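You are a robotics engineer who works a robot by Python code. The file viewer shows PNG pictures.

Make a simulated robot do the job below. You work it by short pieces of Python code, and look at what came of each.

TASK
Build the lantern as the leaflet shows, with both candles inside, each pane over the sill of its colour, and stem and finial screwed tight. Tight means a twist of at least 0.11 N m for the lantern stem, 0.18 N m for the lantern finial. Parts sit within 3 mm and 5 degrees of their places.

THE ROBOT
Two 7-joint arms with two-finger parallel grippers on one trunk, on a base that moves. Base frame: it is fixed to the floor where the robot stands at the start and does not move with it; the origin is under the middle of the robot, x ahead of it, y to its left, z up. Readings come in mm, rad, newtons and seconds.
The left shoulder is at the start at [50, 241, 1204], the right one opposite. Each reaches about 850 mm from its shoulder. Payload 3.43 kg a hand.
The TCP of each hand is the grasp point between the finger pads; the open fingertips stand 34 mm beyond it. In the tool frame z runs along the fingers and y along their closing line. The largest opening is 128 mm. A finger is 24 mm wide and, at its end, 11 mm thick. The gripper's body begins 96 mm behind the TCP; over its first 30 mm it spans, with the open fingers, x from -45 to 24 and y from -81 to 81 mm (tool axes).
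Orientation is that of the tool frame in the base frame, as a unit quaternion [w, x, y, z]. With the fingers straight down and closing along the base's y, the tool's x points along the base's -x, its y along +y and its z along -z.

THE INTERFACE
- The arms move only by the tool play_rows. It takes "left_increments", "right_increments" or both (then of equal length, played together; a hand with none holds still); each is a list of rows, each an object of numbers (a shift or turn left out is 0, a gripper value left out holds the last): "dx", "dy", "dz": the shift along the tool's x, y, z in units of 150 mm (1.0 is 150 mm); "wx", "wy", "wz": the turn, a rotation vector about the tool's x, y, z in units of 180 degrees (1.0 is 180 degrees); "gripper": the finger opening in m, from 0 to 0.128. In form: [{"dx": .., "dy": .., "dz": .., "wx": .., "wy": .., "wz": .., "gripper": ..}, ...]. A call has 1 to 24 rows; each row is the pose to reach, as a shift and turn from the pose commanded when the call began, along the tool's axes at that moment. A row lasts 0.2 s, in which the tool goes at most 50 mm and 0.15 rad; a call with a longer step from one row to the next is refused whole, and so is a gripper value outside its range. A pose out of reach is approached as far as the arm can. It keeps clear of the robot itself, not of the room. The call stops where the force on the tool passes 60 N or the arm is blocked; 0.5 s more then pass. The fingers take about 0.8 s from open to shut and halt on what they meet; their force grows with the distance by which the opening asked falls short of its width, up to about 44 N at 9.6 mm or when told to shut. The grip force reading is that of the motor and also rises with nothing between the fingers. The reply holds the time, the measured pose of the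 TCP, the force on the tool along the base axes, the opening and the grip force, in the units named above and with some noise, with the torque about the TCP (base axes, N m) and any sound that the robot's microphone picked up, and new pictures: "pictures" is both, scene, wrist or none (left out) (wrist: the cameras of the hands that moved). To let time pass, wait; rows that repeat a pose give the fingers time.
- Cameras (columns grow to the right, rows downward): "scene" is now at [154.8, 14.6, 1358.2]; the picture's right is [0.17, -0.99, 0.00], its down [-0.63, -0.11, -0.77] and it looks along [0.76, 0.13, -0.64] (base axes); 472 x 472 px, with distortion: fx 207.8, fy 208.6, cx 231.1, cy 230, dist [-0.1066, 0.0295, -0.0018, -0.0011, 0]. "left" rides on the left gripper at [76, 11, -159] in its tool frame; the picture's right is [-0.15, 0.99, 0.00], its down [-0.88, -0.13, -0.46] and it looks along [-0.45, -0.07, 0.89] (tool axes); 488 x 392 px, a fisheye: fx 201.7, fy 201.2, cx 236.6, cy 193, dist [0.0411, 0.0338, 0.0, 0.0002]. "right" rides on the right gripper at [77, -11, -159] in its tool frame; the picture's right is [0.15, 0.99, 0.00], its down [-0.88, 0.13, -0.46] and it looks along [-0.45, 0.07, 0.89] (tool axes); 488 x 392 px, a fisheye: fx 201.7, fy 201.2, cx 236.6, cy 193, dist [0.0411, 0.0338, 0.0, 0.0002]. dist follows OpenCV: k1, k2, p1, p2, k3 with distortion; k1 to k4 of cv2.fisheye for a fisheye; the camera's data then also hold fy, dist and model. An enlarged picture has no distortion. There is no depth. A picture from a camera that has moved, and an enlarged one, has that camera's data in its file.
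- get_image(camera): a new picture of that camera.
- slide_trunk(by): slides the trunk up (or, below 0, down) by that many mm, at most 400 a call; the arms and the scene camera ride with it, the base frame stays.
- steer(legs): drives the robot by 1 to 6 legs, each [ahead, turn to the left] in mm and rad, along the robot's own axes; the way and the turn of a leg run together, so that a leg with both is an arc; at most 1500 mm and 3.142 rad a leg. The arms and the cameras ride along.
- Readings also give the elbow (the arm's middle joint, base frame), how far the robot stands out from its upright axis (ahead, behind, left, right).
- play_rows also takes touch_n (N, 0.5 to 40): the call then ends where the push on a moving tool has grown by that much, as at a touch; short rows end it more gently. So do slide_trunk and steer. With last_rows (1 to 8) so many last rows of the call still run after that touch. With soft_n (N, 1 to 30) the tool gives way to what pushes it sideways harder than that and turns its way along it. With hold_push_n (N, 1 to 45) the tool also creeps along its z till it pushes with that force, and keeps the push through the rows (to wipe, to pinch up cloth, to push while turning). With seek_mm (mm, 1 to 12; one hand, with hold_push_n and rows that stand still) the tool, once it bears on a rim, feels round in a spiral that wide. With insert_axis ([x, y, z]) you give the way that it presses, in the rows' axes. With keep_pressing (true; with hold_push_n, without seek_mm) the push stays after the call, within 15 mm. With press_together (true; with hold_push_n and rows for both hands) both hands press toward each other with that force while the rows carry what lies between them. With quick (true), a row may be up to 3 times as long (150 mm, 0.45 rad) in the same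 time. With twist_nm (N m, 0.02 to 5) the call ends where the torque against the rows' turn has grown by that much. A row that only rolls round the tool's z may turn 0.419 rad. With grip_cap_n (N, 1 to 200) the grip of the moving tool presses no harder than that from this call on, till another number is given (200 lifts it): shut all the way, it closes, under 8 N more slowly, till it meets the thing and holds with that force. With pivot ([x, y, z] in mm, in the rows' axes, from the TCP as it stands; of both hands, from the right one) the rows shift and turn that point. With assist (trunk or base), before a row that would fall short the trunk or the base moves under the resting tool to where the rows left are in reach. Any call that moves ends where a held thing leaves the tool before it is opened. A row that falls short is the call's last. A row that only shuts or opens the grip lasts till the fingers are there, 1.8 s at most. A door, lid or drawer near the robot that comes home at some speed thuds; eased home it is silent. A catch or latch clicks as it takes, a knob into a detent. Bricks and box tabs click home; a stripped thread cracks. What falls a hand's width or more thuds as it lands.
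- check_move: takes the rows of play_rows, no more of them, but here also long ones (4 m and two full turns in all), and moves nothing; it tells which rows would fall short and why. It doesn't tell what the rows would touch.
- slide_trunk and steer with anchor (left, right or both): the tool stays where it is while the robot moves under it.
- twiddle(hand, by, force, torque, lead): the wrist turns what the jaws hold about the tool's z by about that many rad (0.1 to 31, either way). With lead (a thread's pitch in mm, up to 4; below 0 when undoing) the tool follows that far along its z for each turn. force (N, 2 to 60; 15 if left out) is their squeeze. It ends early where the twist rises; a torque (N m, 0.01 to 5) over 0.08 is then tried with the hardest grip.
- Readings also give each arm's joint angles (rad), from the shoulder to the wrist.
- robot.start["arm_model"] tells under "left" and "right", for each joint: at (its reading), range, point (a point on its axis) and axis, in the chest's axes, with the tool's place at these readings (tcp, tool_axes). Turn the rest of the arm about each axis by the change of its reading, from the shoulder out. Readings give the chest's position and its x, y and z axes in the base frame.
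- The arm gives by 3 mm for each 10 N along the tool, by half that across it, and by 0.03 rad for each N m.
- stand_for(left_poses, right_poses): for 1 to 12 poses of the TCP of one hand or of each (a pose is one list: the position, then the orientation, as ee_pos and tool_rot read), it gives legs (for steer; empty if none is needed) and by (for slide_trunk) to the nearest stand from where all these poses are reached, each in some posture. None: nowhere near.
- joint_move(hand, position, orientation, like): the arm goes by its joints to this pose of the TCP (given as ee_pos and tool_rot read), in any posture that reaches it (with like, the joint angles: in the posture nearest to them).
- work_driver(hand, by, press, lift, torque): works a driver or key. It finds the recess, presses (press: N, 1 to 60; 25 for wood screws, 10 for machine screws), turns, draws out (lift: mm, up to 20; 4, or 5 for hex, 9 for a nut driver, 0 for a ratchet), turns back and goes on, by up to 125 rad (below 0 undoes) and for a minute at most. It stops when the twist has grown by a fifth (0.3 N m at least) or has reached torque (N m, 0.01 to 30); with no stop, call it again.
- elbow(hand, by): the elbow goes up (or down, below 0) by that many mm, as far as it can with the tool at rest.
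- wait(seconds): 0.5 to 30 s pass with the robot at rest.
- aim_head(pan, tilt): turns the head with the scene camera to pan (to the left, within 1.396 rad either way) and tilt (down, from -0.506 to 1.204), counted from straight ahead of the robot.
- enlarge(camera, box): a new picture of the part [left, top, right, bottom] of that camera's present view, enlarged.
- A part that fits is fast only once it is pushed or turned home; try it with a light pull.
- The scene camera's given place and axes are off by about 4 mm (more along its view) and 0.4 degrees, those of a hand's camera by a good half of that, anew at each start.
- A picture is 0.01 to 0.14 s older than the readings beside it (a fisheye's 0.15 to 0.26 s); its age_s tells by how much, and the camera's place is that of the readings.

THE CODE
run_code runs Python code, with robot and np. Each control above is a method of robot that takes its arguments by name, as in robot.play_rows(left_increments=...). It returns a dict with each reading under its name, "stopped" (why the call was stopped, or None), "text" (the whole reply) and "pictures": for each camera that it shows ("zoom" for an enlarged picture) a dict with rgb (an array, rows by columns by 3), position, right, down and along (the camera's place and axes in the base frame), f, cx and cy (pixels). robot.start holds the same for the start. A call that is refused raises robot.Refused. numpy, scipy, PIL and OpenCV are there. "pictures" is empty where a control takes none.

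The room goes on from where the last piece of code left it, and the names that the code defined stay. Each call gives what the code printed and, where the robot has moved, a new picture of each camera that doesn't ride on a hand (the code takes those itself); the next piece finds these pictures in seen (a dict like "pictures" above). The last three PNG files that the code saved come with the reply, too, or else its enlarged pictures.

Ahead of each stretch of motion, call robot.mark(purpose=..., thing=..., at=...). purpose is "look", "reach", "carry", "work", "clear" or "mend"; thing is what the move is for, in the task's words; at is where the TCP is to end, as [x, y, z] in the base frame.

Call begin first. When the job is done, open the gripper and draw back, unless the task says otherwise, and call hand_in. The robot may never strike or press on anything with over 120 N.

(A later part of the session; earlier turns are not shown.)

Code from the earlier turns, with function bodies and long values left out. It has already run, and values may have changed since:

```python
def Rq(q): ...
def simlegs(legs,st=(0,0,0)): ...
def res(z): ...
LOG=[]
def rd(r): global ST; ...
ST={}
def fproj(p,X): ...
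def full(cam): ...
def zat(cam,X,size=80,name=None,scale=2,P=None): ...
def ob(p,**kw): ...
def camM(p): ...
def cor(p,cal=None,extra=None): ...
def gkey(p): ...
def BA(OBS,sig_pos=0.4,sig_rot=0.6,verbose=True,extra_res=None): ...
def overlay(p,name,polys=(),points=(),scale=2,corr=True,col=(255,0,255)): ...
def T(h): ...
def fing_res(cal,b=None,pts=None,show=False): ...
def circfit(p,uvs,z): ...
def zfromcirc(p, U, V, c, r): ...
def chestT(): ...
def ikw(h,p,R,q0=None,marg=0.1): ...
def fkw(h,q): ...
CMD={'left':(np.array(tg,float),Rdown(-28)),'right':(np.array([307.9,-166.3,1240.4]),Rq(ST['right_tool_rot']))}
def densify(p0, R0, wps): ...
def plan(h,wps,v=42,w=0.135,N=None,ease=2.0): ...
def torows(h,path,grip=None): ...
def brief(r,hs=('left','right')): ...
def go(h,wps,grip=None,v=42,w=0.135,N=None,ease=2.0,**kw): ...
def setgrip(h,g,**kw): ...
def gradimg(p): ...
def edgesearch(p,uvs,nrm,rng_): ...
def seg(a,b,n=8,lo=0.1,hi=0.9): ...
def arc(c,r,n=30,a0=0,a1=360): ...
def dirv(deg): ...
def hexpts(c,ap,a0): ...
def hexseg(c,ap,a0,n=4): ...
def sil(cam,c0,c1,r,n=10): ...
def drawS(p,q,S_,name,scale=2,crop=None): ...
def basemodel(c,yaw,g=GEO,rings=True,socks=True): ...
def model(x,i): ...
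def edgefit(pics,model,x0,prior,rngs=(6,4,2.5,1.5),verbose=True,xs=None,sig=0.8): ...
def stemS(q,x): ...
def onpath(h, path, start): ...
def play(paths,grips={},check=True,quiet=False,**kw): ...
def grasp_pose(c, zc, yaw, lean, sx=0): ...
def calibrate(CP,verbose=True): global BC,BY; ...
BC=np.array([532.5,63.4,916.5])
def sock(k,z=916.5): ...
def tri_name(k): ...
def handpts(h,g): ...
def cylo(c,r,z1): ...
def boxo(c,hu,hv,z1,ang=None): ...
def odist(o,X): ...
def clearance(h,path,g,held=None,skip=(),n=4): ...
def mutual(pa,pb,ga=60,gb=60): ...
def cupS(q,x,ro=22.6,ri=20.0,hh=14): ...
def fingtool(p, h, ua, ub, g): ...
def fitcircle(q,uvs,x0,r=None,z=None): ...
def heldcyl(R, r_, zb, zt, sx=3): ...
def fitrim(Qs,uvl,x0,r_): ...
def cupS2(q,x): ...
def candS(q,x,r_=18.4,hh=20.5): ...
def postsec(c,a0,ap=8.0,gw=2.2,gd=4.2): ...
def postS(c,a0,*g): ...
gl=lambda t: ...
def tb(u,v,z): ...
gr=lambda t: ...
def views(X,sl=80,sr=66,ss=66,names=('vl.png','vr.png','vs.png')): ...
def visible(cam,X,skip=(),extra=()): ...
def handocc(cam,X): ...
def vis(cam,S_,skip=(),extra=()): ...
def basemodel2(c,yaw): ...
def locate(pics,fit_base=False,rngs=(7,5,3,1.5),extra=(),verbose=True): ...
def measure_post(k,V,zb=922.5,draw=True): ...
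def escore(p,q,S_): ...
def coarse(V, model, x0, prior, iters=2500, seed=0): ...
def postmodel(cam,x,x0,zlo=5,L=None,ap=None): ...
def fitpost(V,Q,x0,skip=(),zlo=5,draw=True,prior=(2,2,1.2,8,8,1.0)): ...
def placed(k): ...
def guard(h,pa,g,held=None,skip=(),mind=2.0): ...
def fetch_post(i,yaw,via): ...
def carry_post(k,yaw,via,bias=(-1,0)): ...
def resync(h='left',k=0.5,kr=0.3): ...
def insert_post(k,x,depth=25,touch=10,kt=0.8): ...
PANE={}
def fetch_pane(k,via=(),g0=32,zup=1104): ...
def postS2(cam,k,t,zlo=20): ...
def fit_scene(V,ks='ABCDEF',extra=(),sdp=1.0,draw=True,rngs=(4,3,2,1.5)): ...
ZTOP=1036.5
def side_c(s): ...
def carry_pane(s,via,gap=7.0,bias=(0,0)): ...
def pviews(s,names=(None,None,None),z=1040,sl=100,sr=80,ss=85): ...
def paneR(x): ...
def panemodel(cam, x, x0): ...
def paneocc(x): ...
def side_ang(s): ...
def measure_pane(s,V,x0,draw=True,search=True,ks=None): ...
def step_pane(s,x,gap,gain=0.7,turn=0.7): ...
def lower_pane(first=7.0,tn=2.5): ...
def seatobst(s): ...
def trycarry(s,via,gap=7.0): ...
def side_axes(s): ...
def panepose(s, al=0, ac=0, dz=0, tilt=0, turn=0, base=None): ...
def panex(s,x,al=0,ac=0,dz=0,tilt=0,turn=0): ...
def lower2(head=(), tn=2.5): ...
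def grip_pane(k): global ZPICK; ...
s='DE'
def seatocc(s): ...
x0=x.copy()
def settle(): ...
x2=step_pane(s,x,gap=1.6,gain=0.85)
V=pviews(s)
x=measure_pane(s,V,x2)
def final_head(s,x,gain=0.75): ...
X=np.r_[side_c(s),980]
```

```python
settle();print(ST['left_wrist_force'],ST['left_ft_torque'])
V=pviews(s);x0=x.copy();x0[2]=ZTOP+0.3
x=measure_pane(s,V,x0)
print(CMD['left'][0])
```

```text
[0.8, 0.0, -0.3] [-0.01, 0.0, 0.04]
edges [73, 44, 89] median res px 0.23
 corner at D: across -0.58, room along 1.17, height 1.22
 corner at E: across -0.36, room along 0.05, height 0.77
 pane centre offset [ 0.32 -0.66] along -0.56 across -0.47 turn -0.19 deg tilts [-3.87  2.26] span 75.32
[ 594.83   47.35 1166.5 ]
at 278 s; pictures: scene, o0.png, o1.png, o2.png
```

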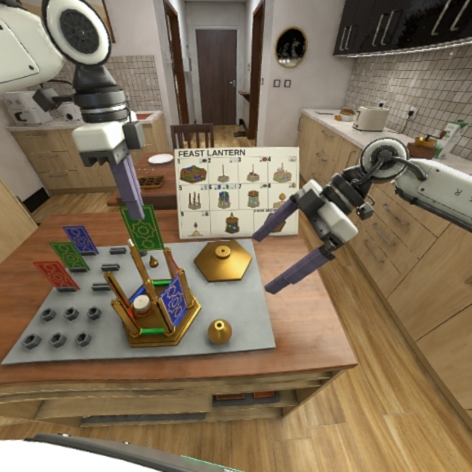

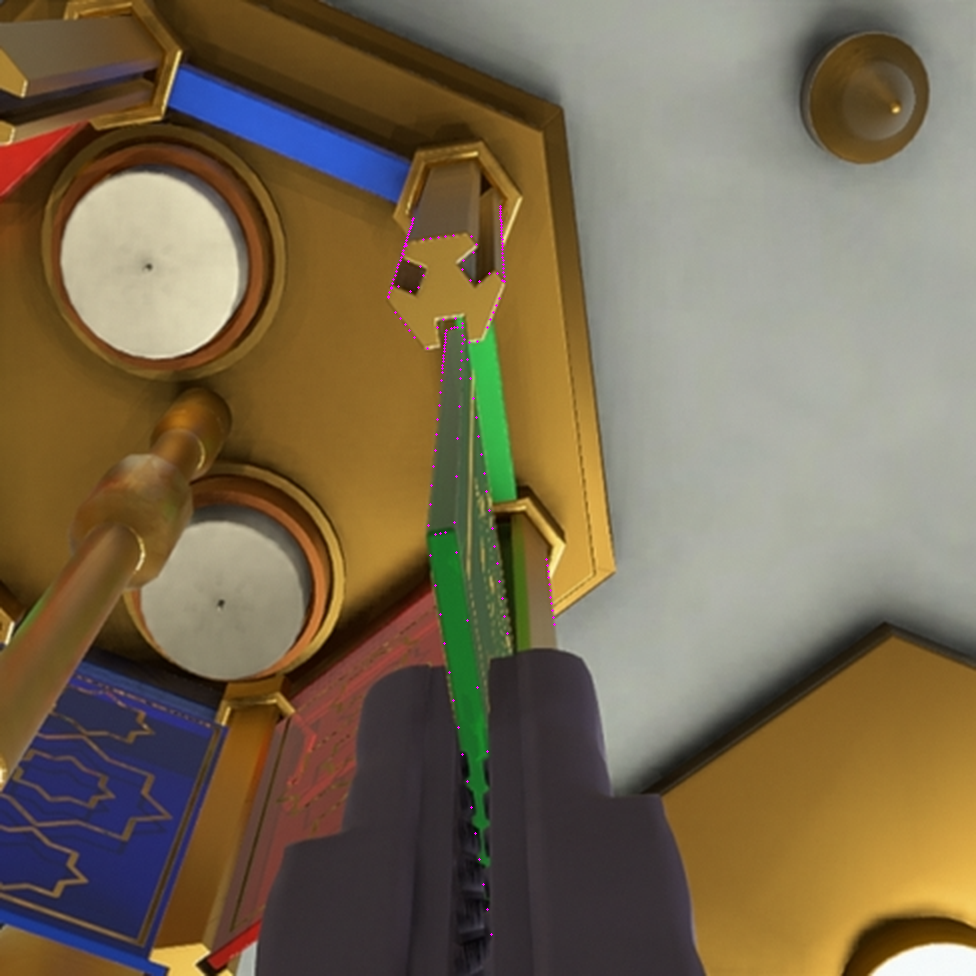

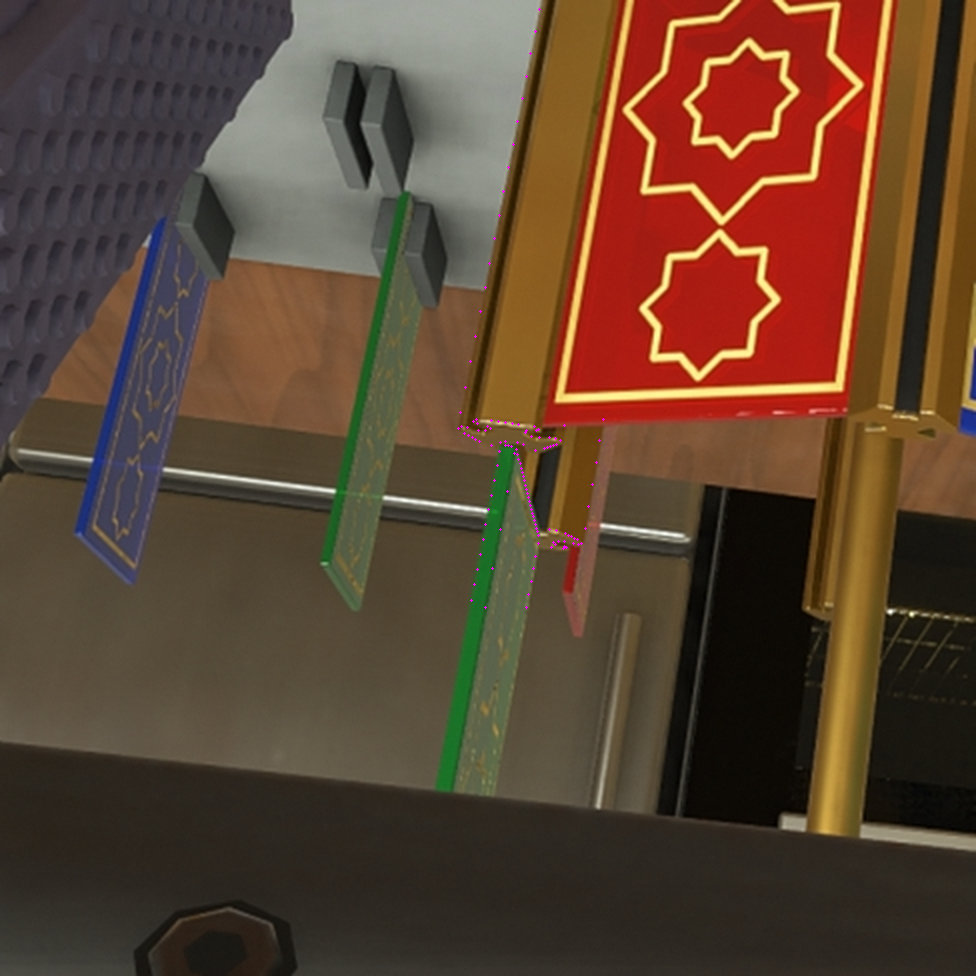

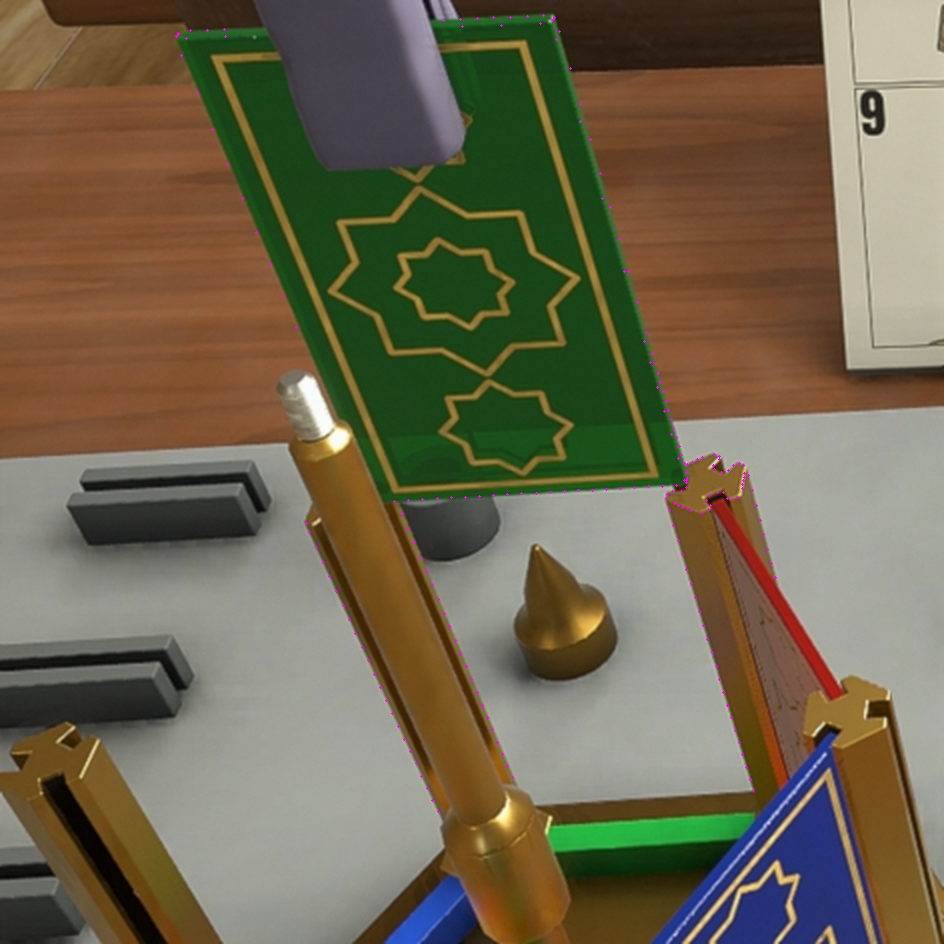

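```python
robot.mark(purpose='mend',thing='pane',at=[595,48,1166])
w=panepose(s,al=0.55,ac=0.3,dz=-0.1)
r=play({'left':[(*w,0)]},touch_n=2.5);settle()
V=pviews(s);x=measure_pane(s,V,panex(s,x,0.55,0.3,-0.1),draw=False)
```

```text
left pos [ 594.    46.7 1168.4] err [-0.67 -1.26  2.  ] rot err mrad [-1.2  1.6  0.5] F [-0.6, 0.2, 0.5] M [0.0, 0.0, -0.02] w 1.9 gf 43.6 q [ 2.13  0.85 -1.72  1.67  1.96 -1.8  -0.48]
t 278.6 chest [80.8, 35.3, 1214.2] | left joints allow a turn about the tool's z of: [2.443, -3.665]
edges [68, 45, 88] median res px 0.26
 corner at D: across 0.48, room along 1.01, height 1.07
 corner at E: across 0.96, room along -0.12, height 0.68
 pane centre offset [-0.83 -0.38] along -0.57 across 0.72 turn -0.41 deg tilts [-2.84  2.97] span 74.98
at 279 s; pictures: scene, 563_zoom.png, 565_zoom.png, 567_zoom.png
```

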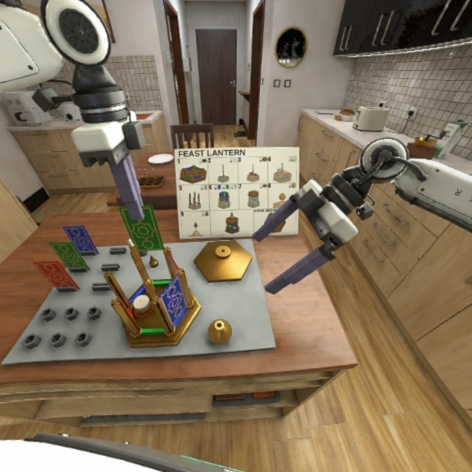

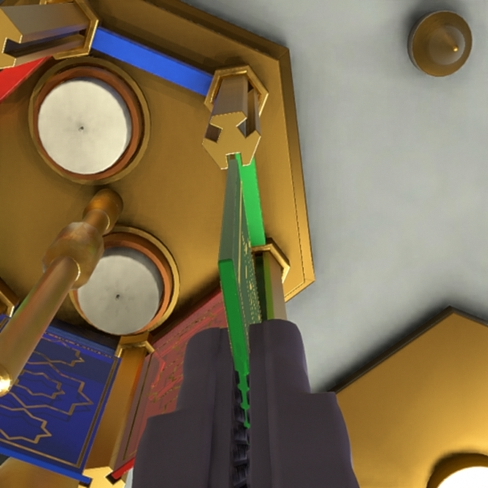

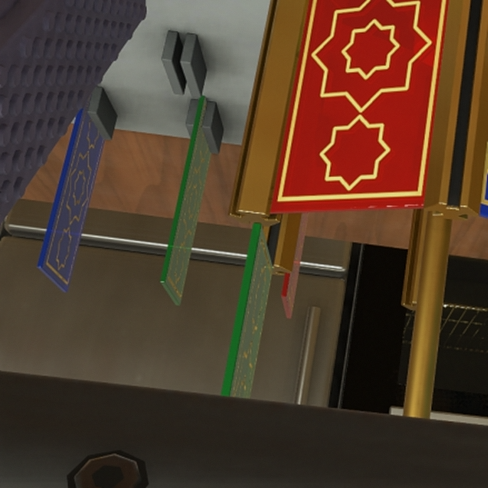

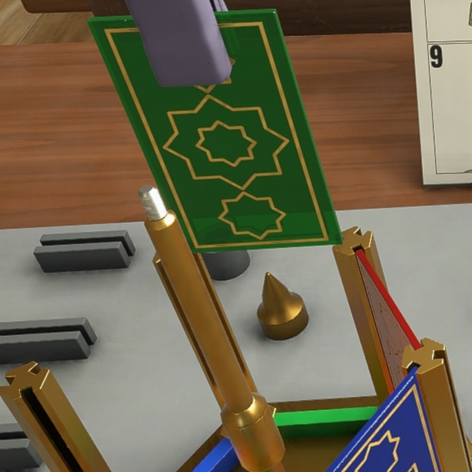

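```python
w=panepose(s,al=0.6,ac=-0.2,dz=0,turn=0.25)
r=play({'left':[(*w,0)]},touch_n=2.5);settle()
V=pviews(s);x=measure_pane(s,V,panex(s,x,0.55,-0.6,0,turn=0.2),draw=True)
```

```text
left pos [ 595.2   47.6 1167.6] err [ 0.19 -0.89  1.2 ] rot err mrad [ 0.3  2.8 -3.8] F [-0.2, 0.1, 0.6] M [0.05, -0.01, -0.04] w 1.9 gf 43.9 q [ 2.12  0.85 -1.72  1.67  1.96 -1.8  -0.48]
t 279.7 chest [80.9, 35.3, 1214.2] | left joints allow a turn about the tool's z of: [2.443, -3.665]
edges [69, 43, 87] median res px 0.32
 corner at D: across -0.67, room along -0.03, height 1.07
 corner at E: across -0.60, room along 1.02, height 0.48
 pane centre offset [0.74 0.36] along 0.53 across -0.64 turn -0.07 deg tilts [-3.85  3.58] span 75.09
at 280 s; pictures: scene, o0.png, o1.png, o2.png
```

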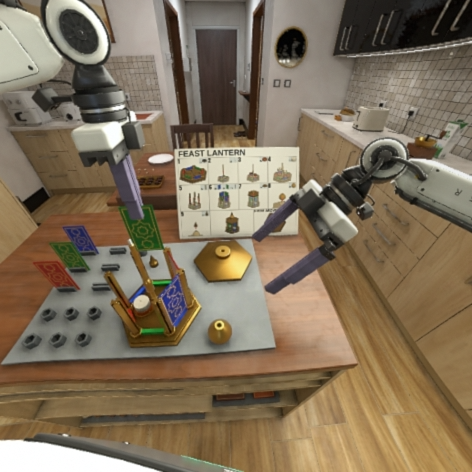

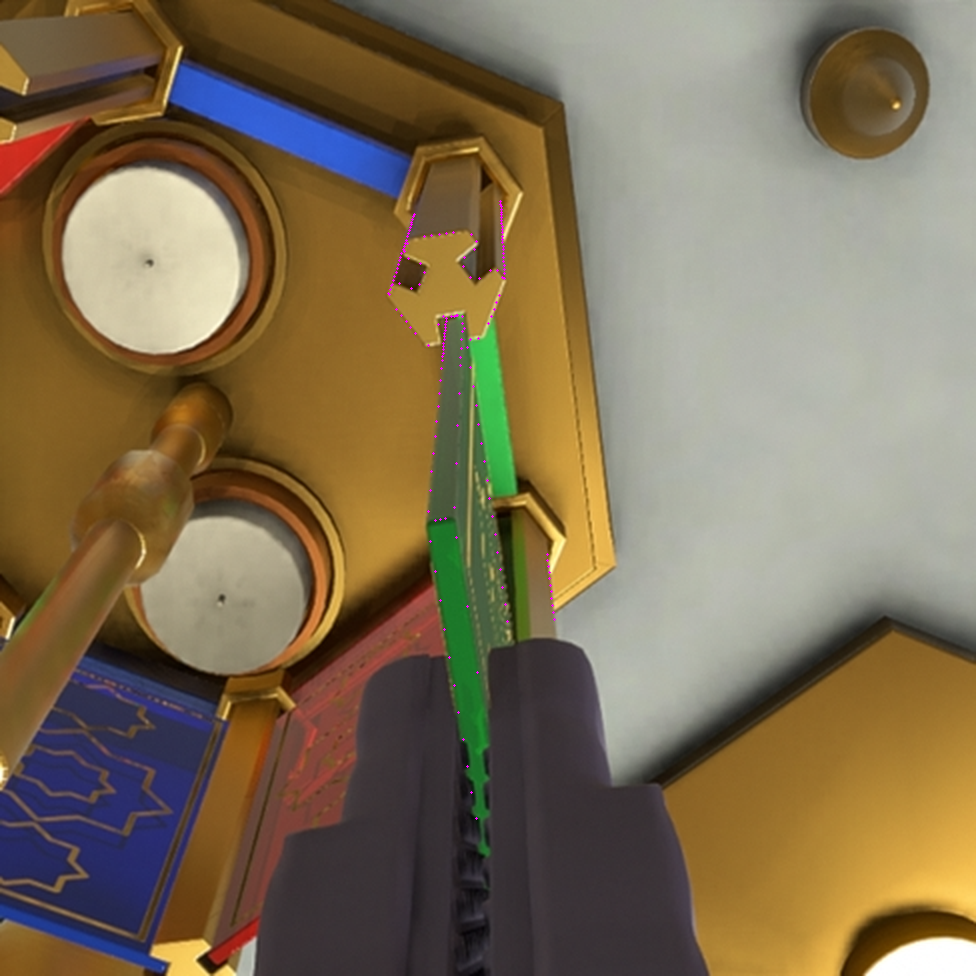

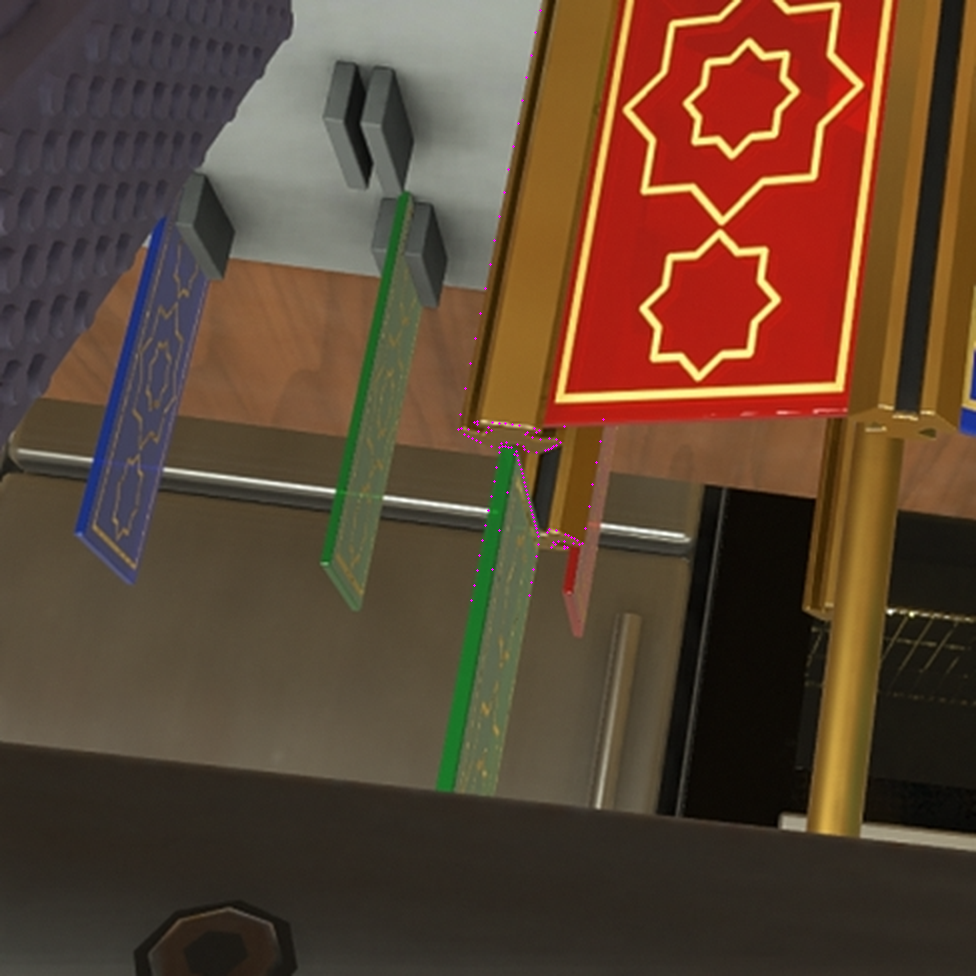

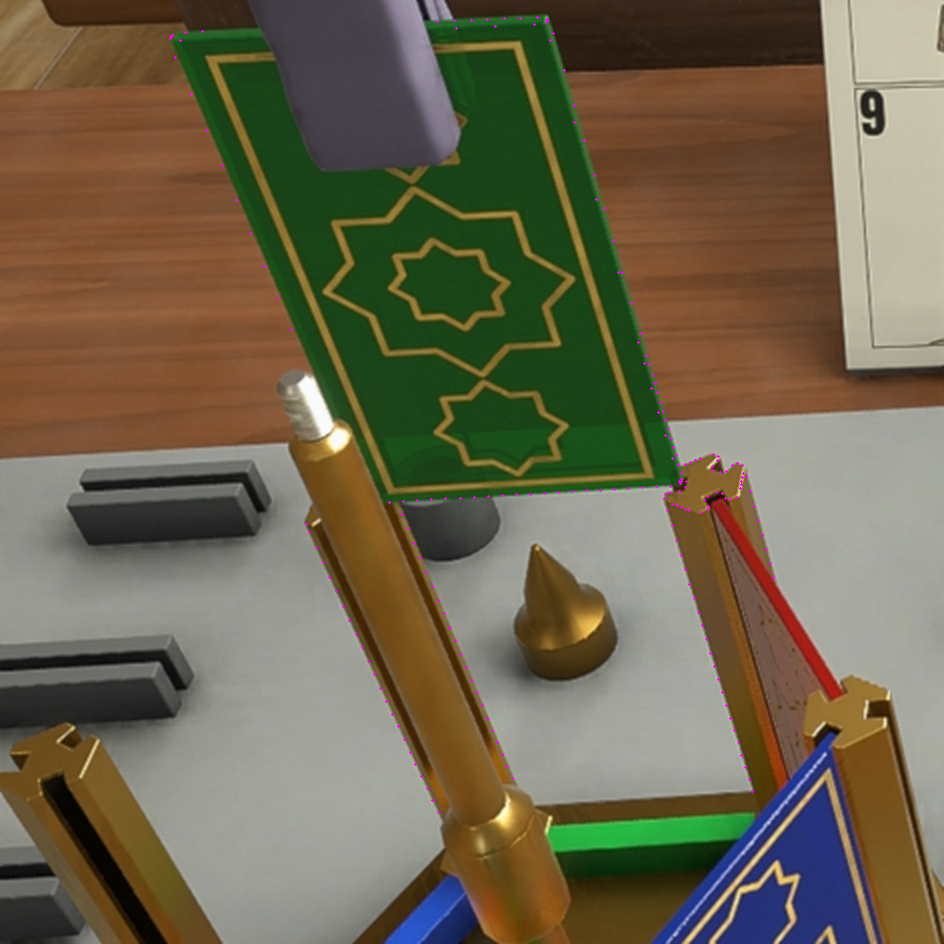

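```python
import io,contextlib
def qm(x):
    with contextlib.redirect_stdout(io.StringIO()):
        V=pviews(s);x=measure_pane(s,V,x,draw=False,search=True)
    es,en=side_axes(s);d=x[:2]-side_c(s);return x,(round(d@es[:2],2),round(d@en[:2],2),round(x[2]-ZTOP,2))
for i in range(4):
    settle();x,o=qm(x);print(ST['t'],o,T('left')[0],ST['left_joint angles'])
```

```text
280.7 (np.float64(0.54), np.float64(-0.63), np.float64(0.86)) [ 595.1   47.5 1167.5] [2.124, 0.852, -1.717, 1.667, 1.963, -1.805, -0.482]
281.2 (np.float64(0.5), np.float64(-0.62), np.float64(0.86)) [ 595.1   47.5 1167.6] [2.124, 0.852, -1.717, 1.667, 1.963, -1.805, -0.482]
281.8 (np.float64(0.44), np.float64(-0.62), np.float64(0.87)) [ 595.1   47.5 1167.5] [2.124, 0.852, -1.717, 1.667, 1.963, -1.805, -0.482]
282.3 (np.float64(0.53), np.float64(-0.64), np.float64(0.83)) [ 595.1   47.5 1167.5] [2.124, 0.852, -1.717, 1.667, 1.963, -1.805, -0.482]
at 282 s; pictures: scene, 602_zoom.png, 604_zoom.png, 606_zoom.png
```

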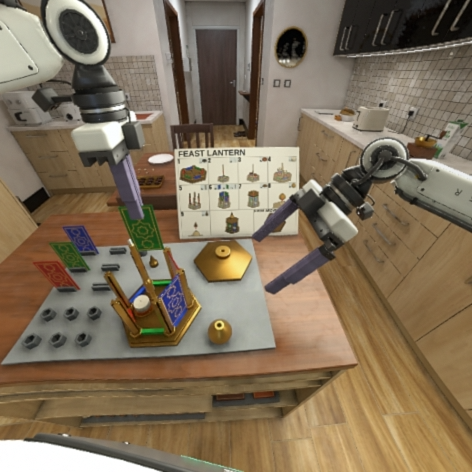

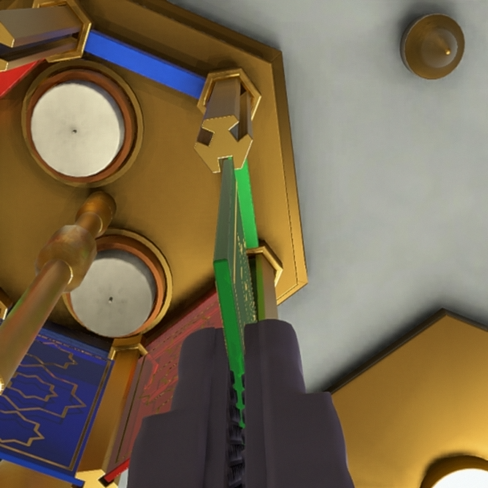

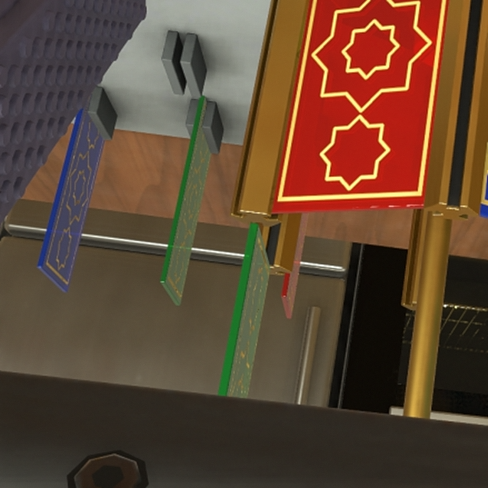

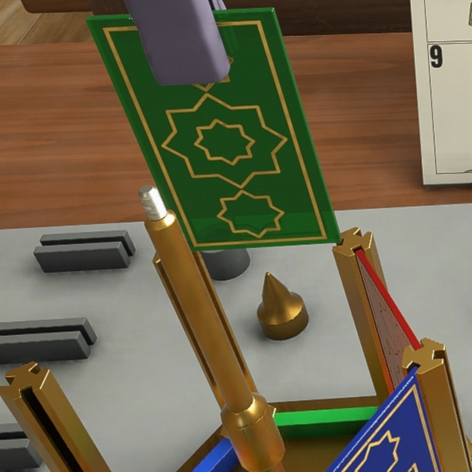

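```python
robot.mark(purpose='mend',thing='pane',at=[595,47,1167])
pa=[(*panepose(s,al=a_,ac=c_,dz=z_),0) for a_,c_,z_ in[(-0.8,0.05,3.0),(-1.2,0.1,5.5),(-1.2,0.1,3.8),(-1.2,0.1,2.0),(-1.2,0.1,0.9)]]
r=play({'left':pa},touch_n=2.5);settle()
x,o=qm(x);print(o,ST['left_joint angles'])
V=pviews(s);x=measure_pane(s,V,x,draw=True,search=False)
```

```text
left pos [ 594.8   46.4 1170.4] err [ 0.18 -0.95  3.1 ] rot err mrad [-1.2  1.6 -3.8] F [-0.8, 0.8, -0.2] M [0.01, -0.01, -0.01] w 1.9 gf 44.2 q [ 2.12  0.85 -1.71  1.66  1.96 -1.81 -0.48]
t 283.4 chest [80.9, 35.3, 1214.2] | left joints allow a turn about the tool's z of: [2.443, -3.665]
(np.float64(-0.42), np.float64(-0.47), np.float64(3.01)) [2.124, 0.846, -1.712, 1.663, 1.965, -1.81, -0.48]
edges [70, 43, 89] median res px 0.32
 corner at D: across -0.53, room along 0.87, height 3.13
 corner at E: across -0.40, room along 0.03, height 2.79
 pane centre offset [ 0.35 -0.52] along -0.42 across -0.46 turn -0.11 deg tilts [-3.63  1.28] span 74.99
at 284 s; pictures: scene, o0.png, o1.png, o2.png
```

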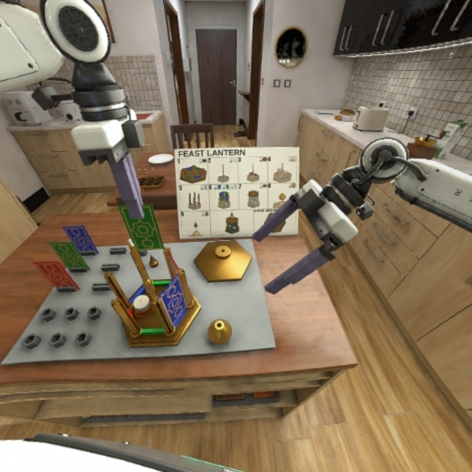

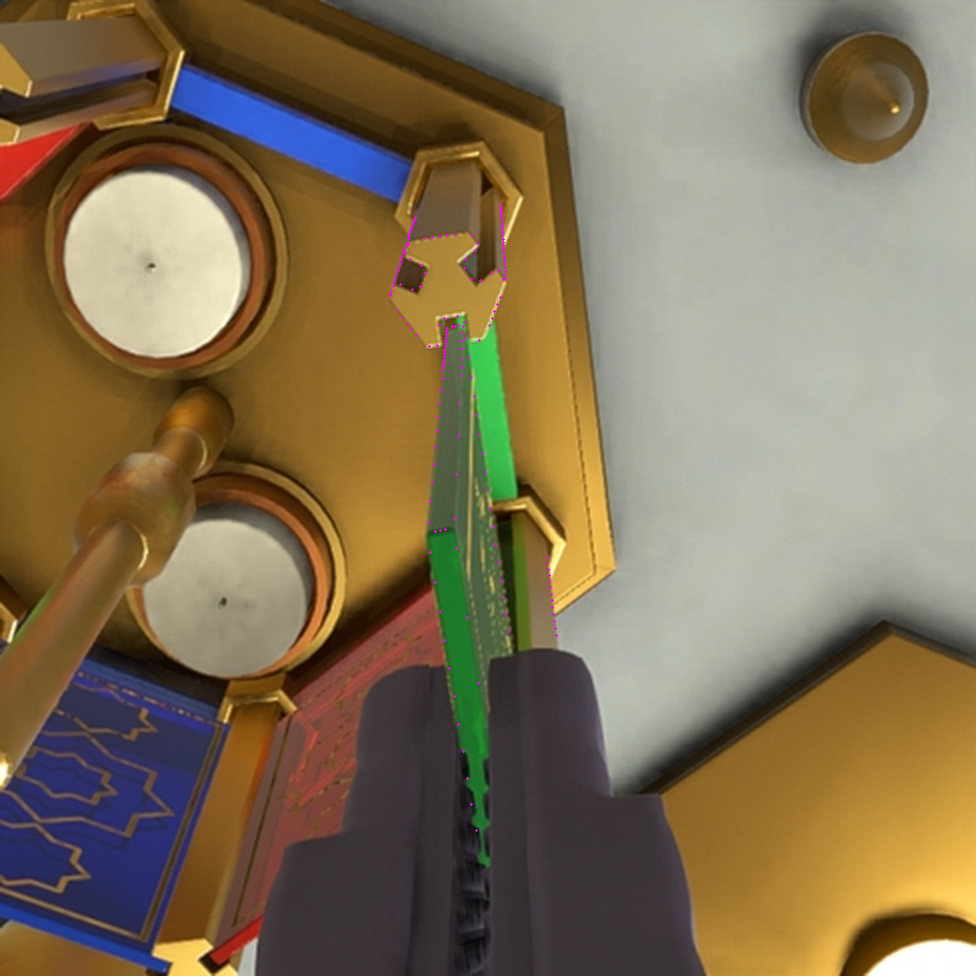

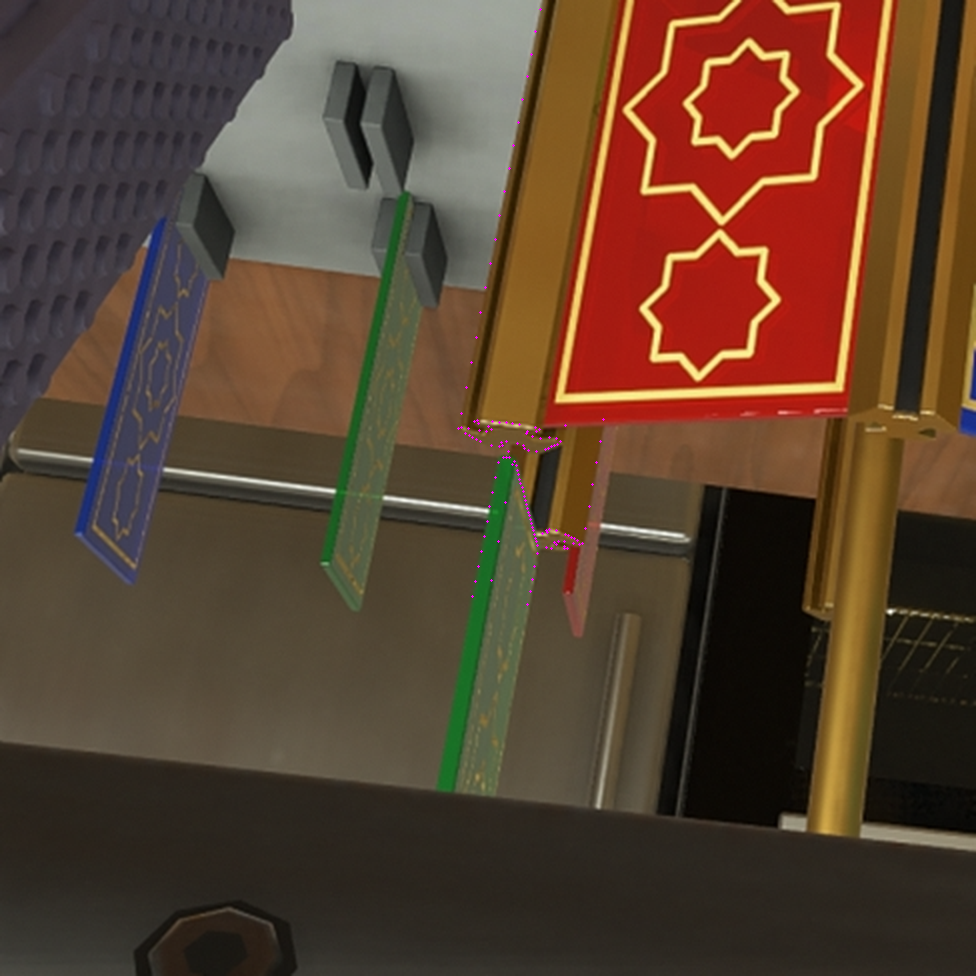

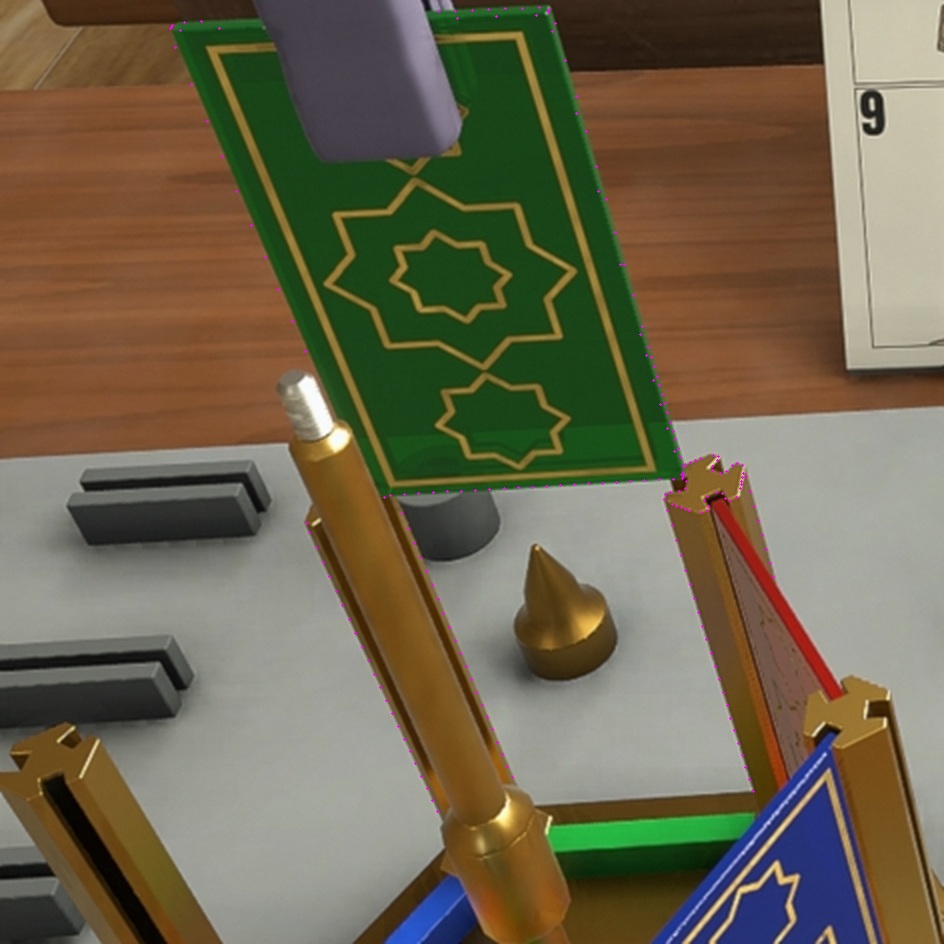

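```python
prev=None
for L in LOG[-22:]:
    q=np.array(L['left_joint angles']);print(L['t'],np.round(q*1000).astype(int),None if prev is None else np.round((q-prev)*1000).astype(int),L['left_ee_pos']);prev=q
am=robot.start['arm_model']['left'];print(am if len(str(am))<1500 else str(am)[:1500]);print([k for k in ST if 'chest' in k])
```

```text
256.8 [ 2251   777 -1742  1957  2135 -1688   890] None [485.8, 16.2, 1166.4]
258.2 [ 2286   808 -1759  2012  2126 -1649   902] [ 35  31 -17  55  -9  39  12] [482.5, 20.7, 1164.0]
265.3 [ 2072   824 -1895  2152  1878 -1436   969] [-214   16 -136  140 -248  213   67] [483.6, 17.7, 1045.8]
266.1 [ 2072   824 -1895  2152  1878 -1436   970] [0 0 0 0 0 0 1] [483.5, 17.7, 1045.8]
269.7 [ 1859  1157 -1845  1473  1688 -1576 -1018] [ -213   333    50  -679  -190  -140 -1988] [715.5, 196.1, 1016.2]
271.0 [ 1913  1150 -1909  1471  1712 -1564 -1021] [ 54  -7 -64  -2  24  12  -3] [715.5, 196.8, 1016.5]
274.0 [ 2133   845 -1719  1655  1970 -1812  -485] [ 220 -305  190  184  258 -248  536] [595.8, 46.0, 1172.0]
274.5 [ 2133   845 -1719  1655  1970 -1812  -485] [0 0 0 0 0 0 0] [596.0, 46.2, 1172.3]
275.4 [ 2129   848 -1719  1667  1969 -1806  -480] [-4  3  0 12 -1  6  5] [592.4, 46.4, 1168.3]
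275.9 [ 2129   848 -1719  1667  1969 -1806  -480] [0 0 0 0 0 0 0] [592.4, 46.5, 1168.3]
277.5 [ 2124   848 -1719  1665  1965 -1803  -480] [-5  0  0 -2 -4  3  0] [595.8, 46.6, 1166.5]
278.0 [ 2124   848 -1719  1667  1965 -1803  -480] [0 0 0 2 0 0 0] [595.8, 46.5, 1166.5]
278.6 [ 2126   850 -1717  1670  1965 -1803  -476] [2 2 2 3 0 0 4] [594.0, 46.7, 1168.4]
279.2 [ 2126   850 -1717  1670  1967 -1803  -478] [ 0  0  0  0  2  0 -2] [594.0, 46.7, 1168.3]
279.7 [ 2124   852 -1717  1667  1965 -1805  -482] [-2  2  0 -3 -2 -2 -4] [595.2, 47.6, 1167.6]
280.2 [ 2124   852 -1717  1667  1963 -1805  -482] [ 0  0  0  0 -2  0  0] [595.1, 47.5, 1167.5]
280.7 [ 2124   852 -1717  1667  1963 -1805  -482] [0 0 0 0 0 0 0] [595.1, 47.5, 1167.5]
281.2 [ 2124   852 -1717  1667  1963 -1805  -482] [0 0 0 0 0 0 0] [595.1, 47.5, 1167.6]
281.8 [ 2124   852 -1717  1667  1963 -1805  -482] [0 0 0 0 0 0 0] [595.1, 47.5, 1167.5]
282.3 [ 2124   852 -1717  1667  1963 -1805  -482] [0 0 0 0 0 0 0] [595.1, 47.5, 1167.5]
283.4 [ 2124   846 -1712  1663  1965 -1810  -480] [ 0 -6  5 -4  2 -5  2] [594.8, 46.4, 1170.4]
283.9 [ 2124   846 -1712  1663  1965 -1810  -480] [0 0 0 0 0 0 0] [594.8, 46.5, 1170.3]
{'at': [-0.32428, 2.33351, 0.68836, 1.78757, 2.31972, -1.61443, 0.625], 'range': [[-1.15192, 2.96706], [-0.40143, 2.56563], [-2.56563, 2.56563], [0.03491, 2.51327], [-2.86234, 2.86234], [-2.00713, 2.00713], [-3.00197, 3.00197]], 'point': [[50.0, 176.8, 0.0], [50.0, 241.2, 0.0], [70.5, 308.4, 60.9], [135.8, 456.5, 206.8], [221.7, 412.6, 224.6], [387.0, 293.5, 233.6], [387.1, 293.5, 178.6]], 'axis': [[0.0, -1.0, 0.0], [0.9479, 0.0, -0.3186], [-0.2201, -0.7229, -0.6549], [0.4242, 0.5336, -0.7316], [-0.8105, 0.5841, -0.044], [-0.5846, -0.8113, -0.0002], [-0.0004, 0.0, 1.0]], 'slides': [False, False, False, False, False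, False, False], 'tcp': [387.1, 293.5, -2.4], 'tool_axes': [[-1.0, -0.0005, -0.0004], [-0.0005, 1.0, -0.0001], [0.0004, 0.0, -1.0]]}
['chest position', 'chest axes']
at 284 s; pictures: none, as the robot has not moved
```

```python
head=[panepose(s,al=0.5*f,ac=0.2*f,dz=z_) for f,z_ in[(0.8,-1.0),(1,-2.2),(1,-3.5),(1,-4.9),(1,-6.5),(1,-8.5)]]
r=lower2(head)
X=np.r_[side_c(s),980]
b=zat('scene',X,120,'b.png');c=zat('left',X,150,'c.png')
```

```text
20 rows
left pos [ 593.6   48.3 1048.1] err [-0.95  0.42  0.  ] rot err mrad [-1.2  1.6 -3.8] F [-0.1, -0.4, 0.1] M [0.01, 0.03, 0.02] w 1.9 gf 44.0 q [ 1.93  0.93 -1.8   1.83  1.79 -1.57 -0.44]
t 290.9 chest [80.8, 35.3, 1213.8] | left joints allow a turn about the tool's z of: [2.443, -3.491] ; stopped in row 20 (left hand): the force on the tool changed by as much as was asked; the commanded pose now lies on the row's line, as far along as the tool got
TCP [ 593.6   48.3 1048.1] expected 1046.0
at 291 s; pictures: scene, b.png, c.png
```

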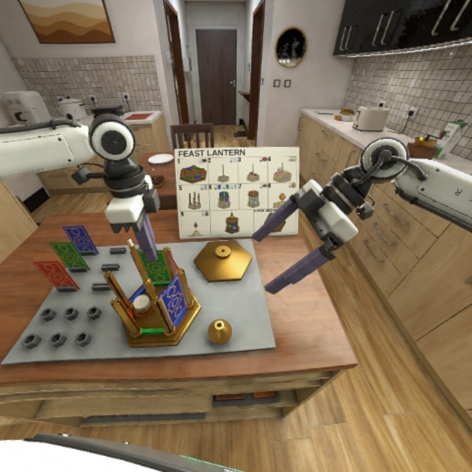

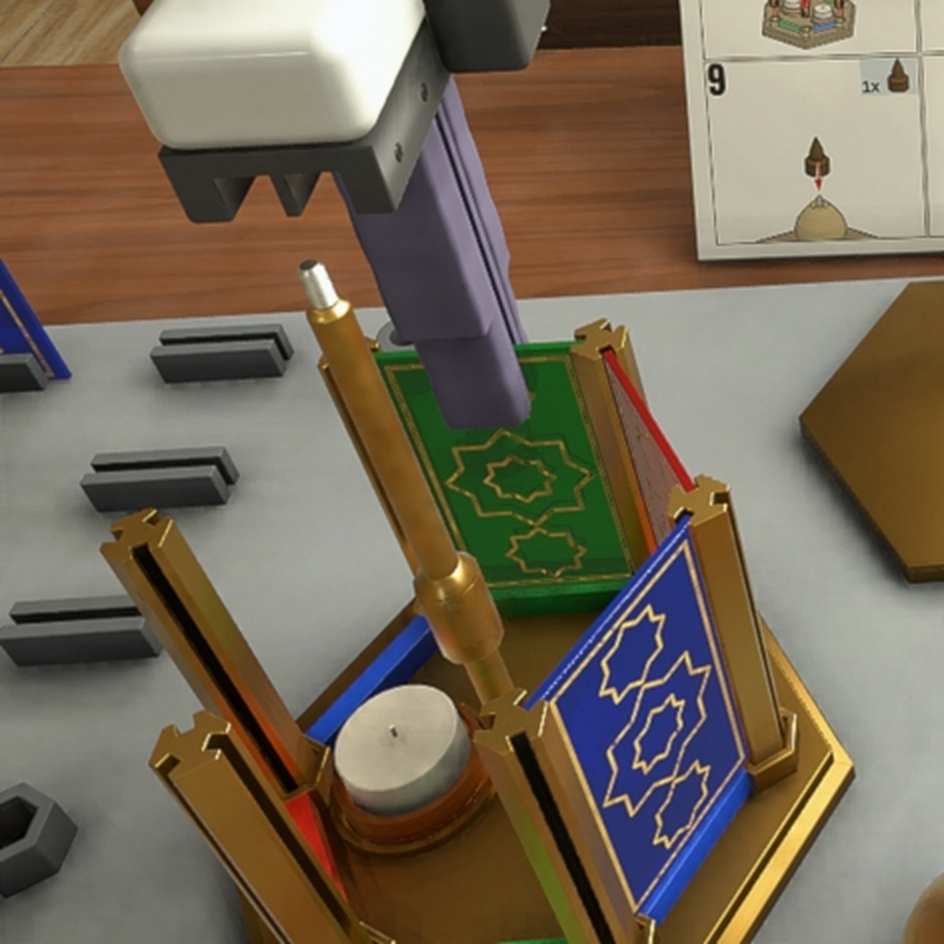

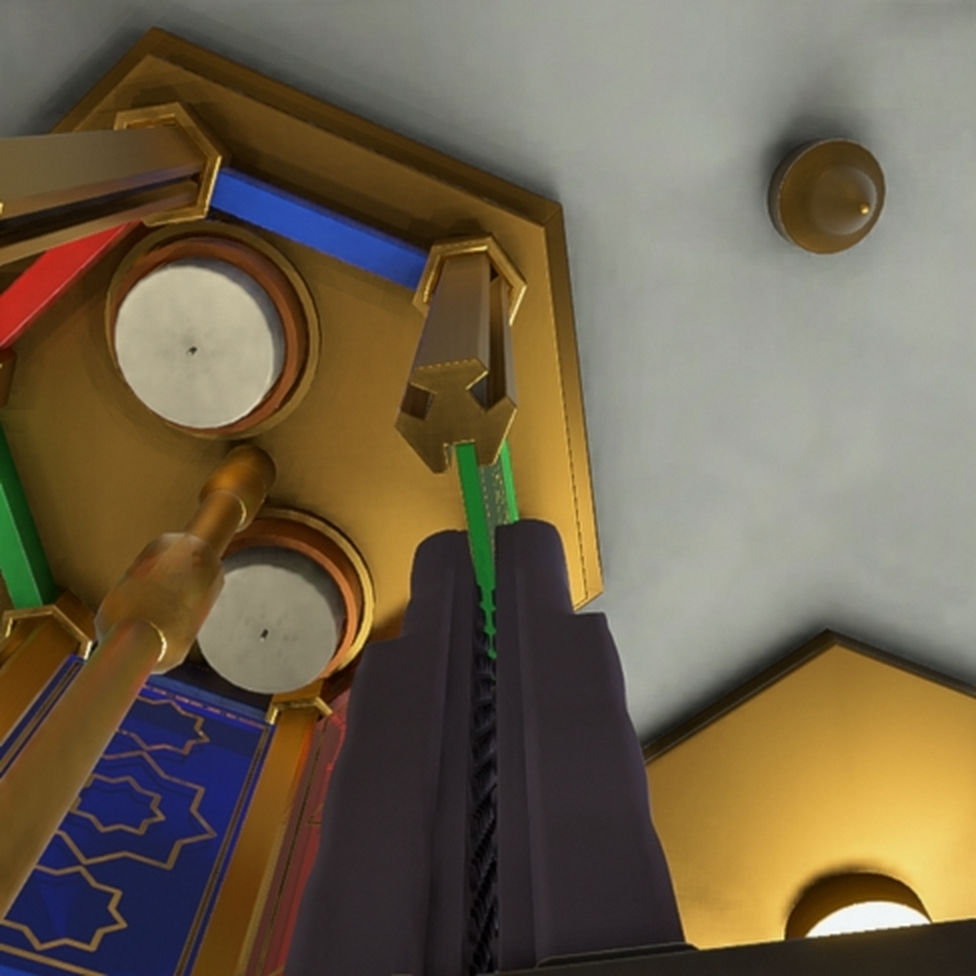

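```python
def release(s):
    robot.mark(purpose='clear',thing='pane',at=[float(a) for a in np.r_[CMD['left'][0][:2],1104].round()])
    setgrip('left',14);seatobst(s);seatocc(s)
release('DE')
try:
    fetch_pane('g2',g0=22)
except RuntimeError as e: print(e)
X=np.r_[PANE['g2'][:2],985]
a=zat('left',X,120,'a.png');c=zat('scene',np.r_[BC[:2],990],110,'c.png')
```

```text
left pos [ 593.6   48.3 1048.1] err [-0.95  0.42  0.  ] rot err mrad [-1.2  1.6 -3.8] F [-0.9, -0.3, -0.2] M [0.03, 0.01, 0.0] w 13.7 gf 0.1 q [ 1.93  0.93 -1.8   1.83  1.79 -1.57 -0.44]
t 291.7 chest [80.9, 35.2, 1213.9] | left joints allow a turn about the tool's z of: [2.443, -3.491]
13 rows; nearest [('g2', (5.6, 3.0)), ('pDE', (8.5, 0.23)), ('PD', (17.6, 0.75)), ('PE', (18.6, 0.23))]
left pos [ 741.6  295.4 1017.4] err [0.41 1.83 0.9 ] rot err mrad [1.6 1.2 2.6] F [0.1, 0.3, -0.9] M [-0.04, 0.03, -0.02] w 21.8 gf 0.1 q [ 1.84  1.28 -1.8   1.3   1.64 -1.62 -1.3 ]
t 294.7 chest [80.9, 35.2, 1214.3] | left joints allow a turn about the tool's z of: [1.571, -4.189]
at 295 s; pictures: scene, a.png, c.png
```

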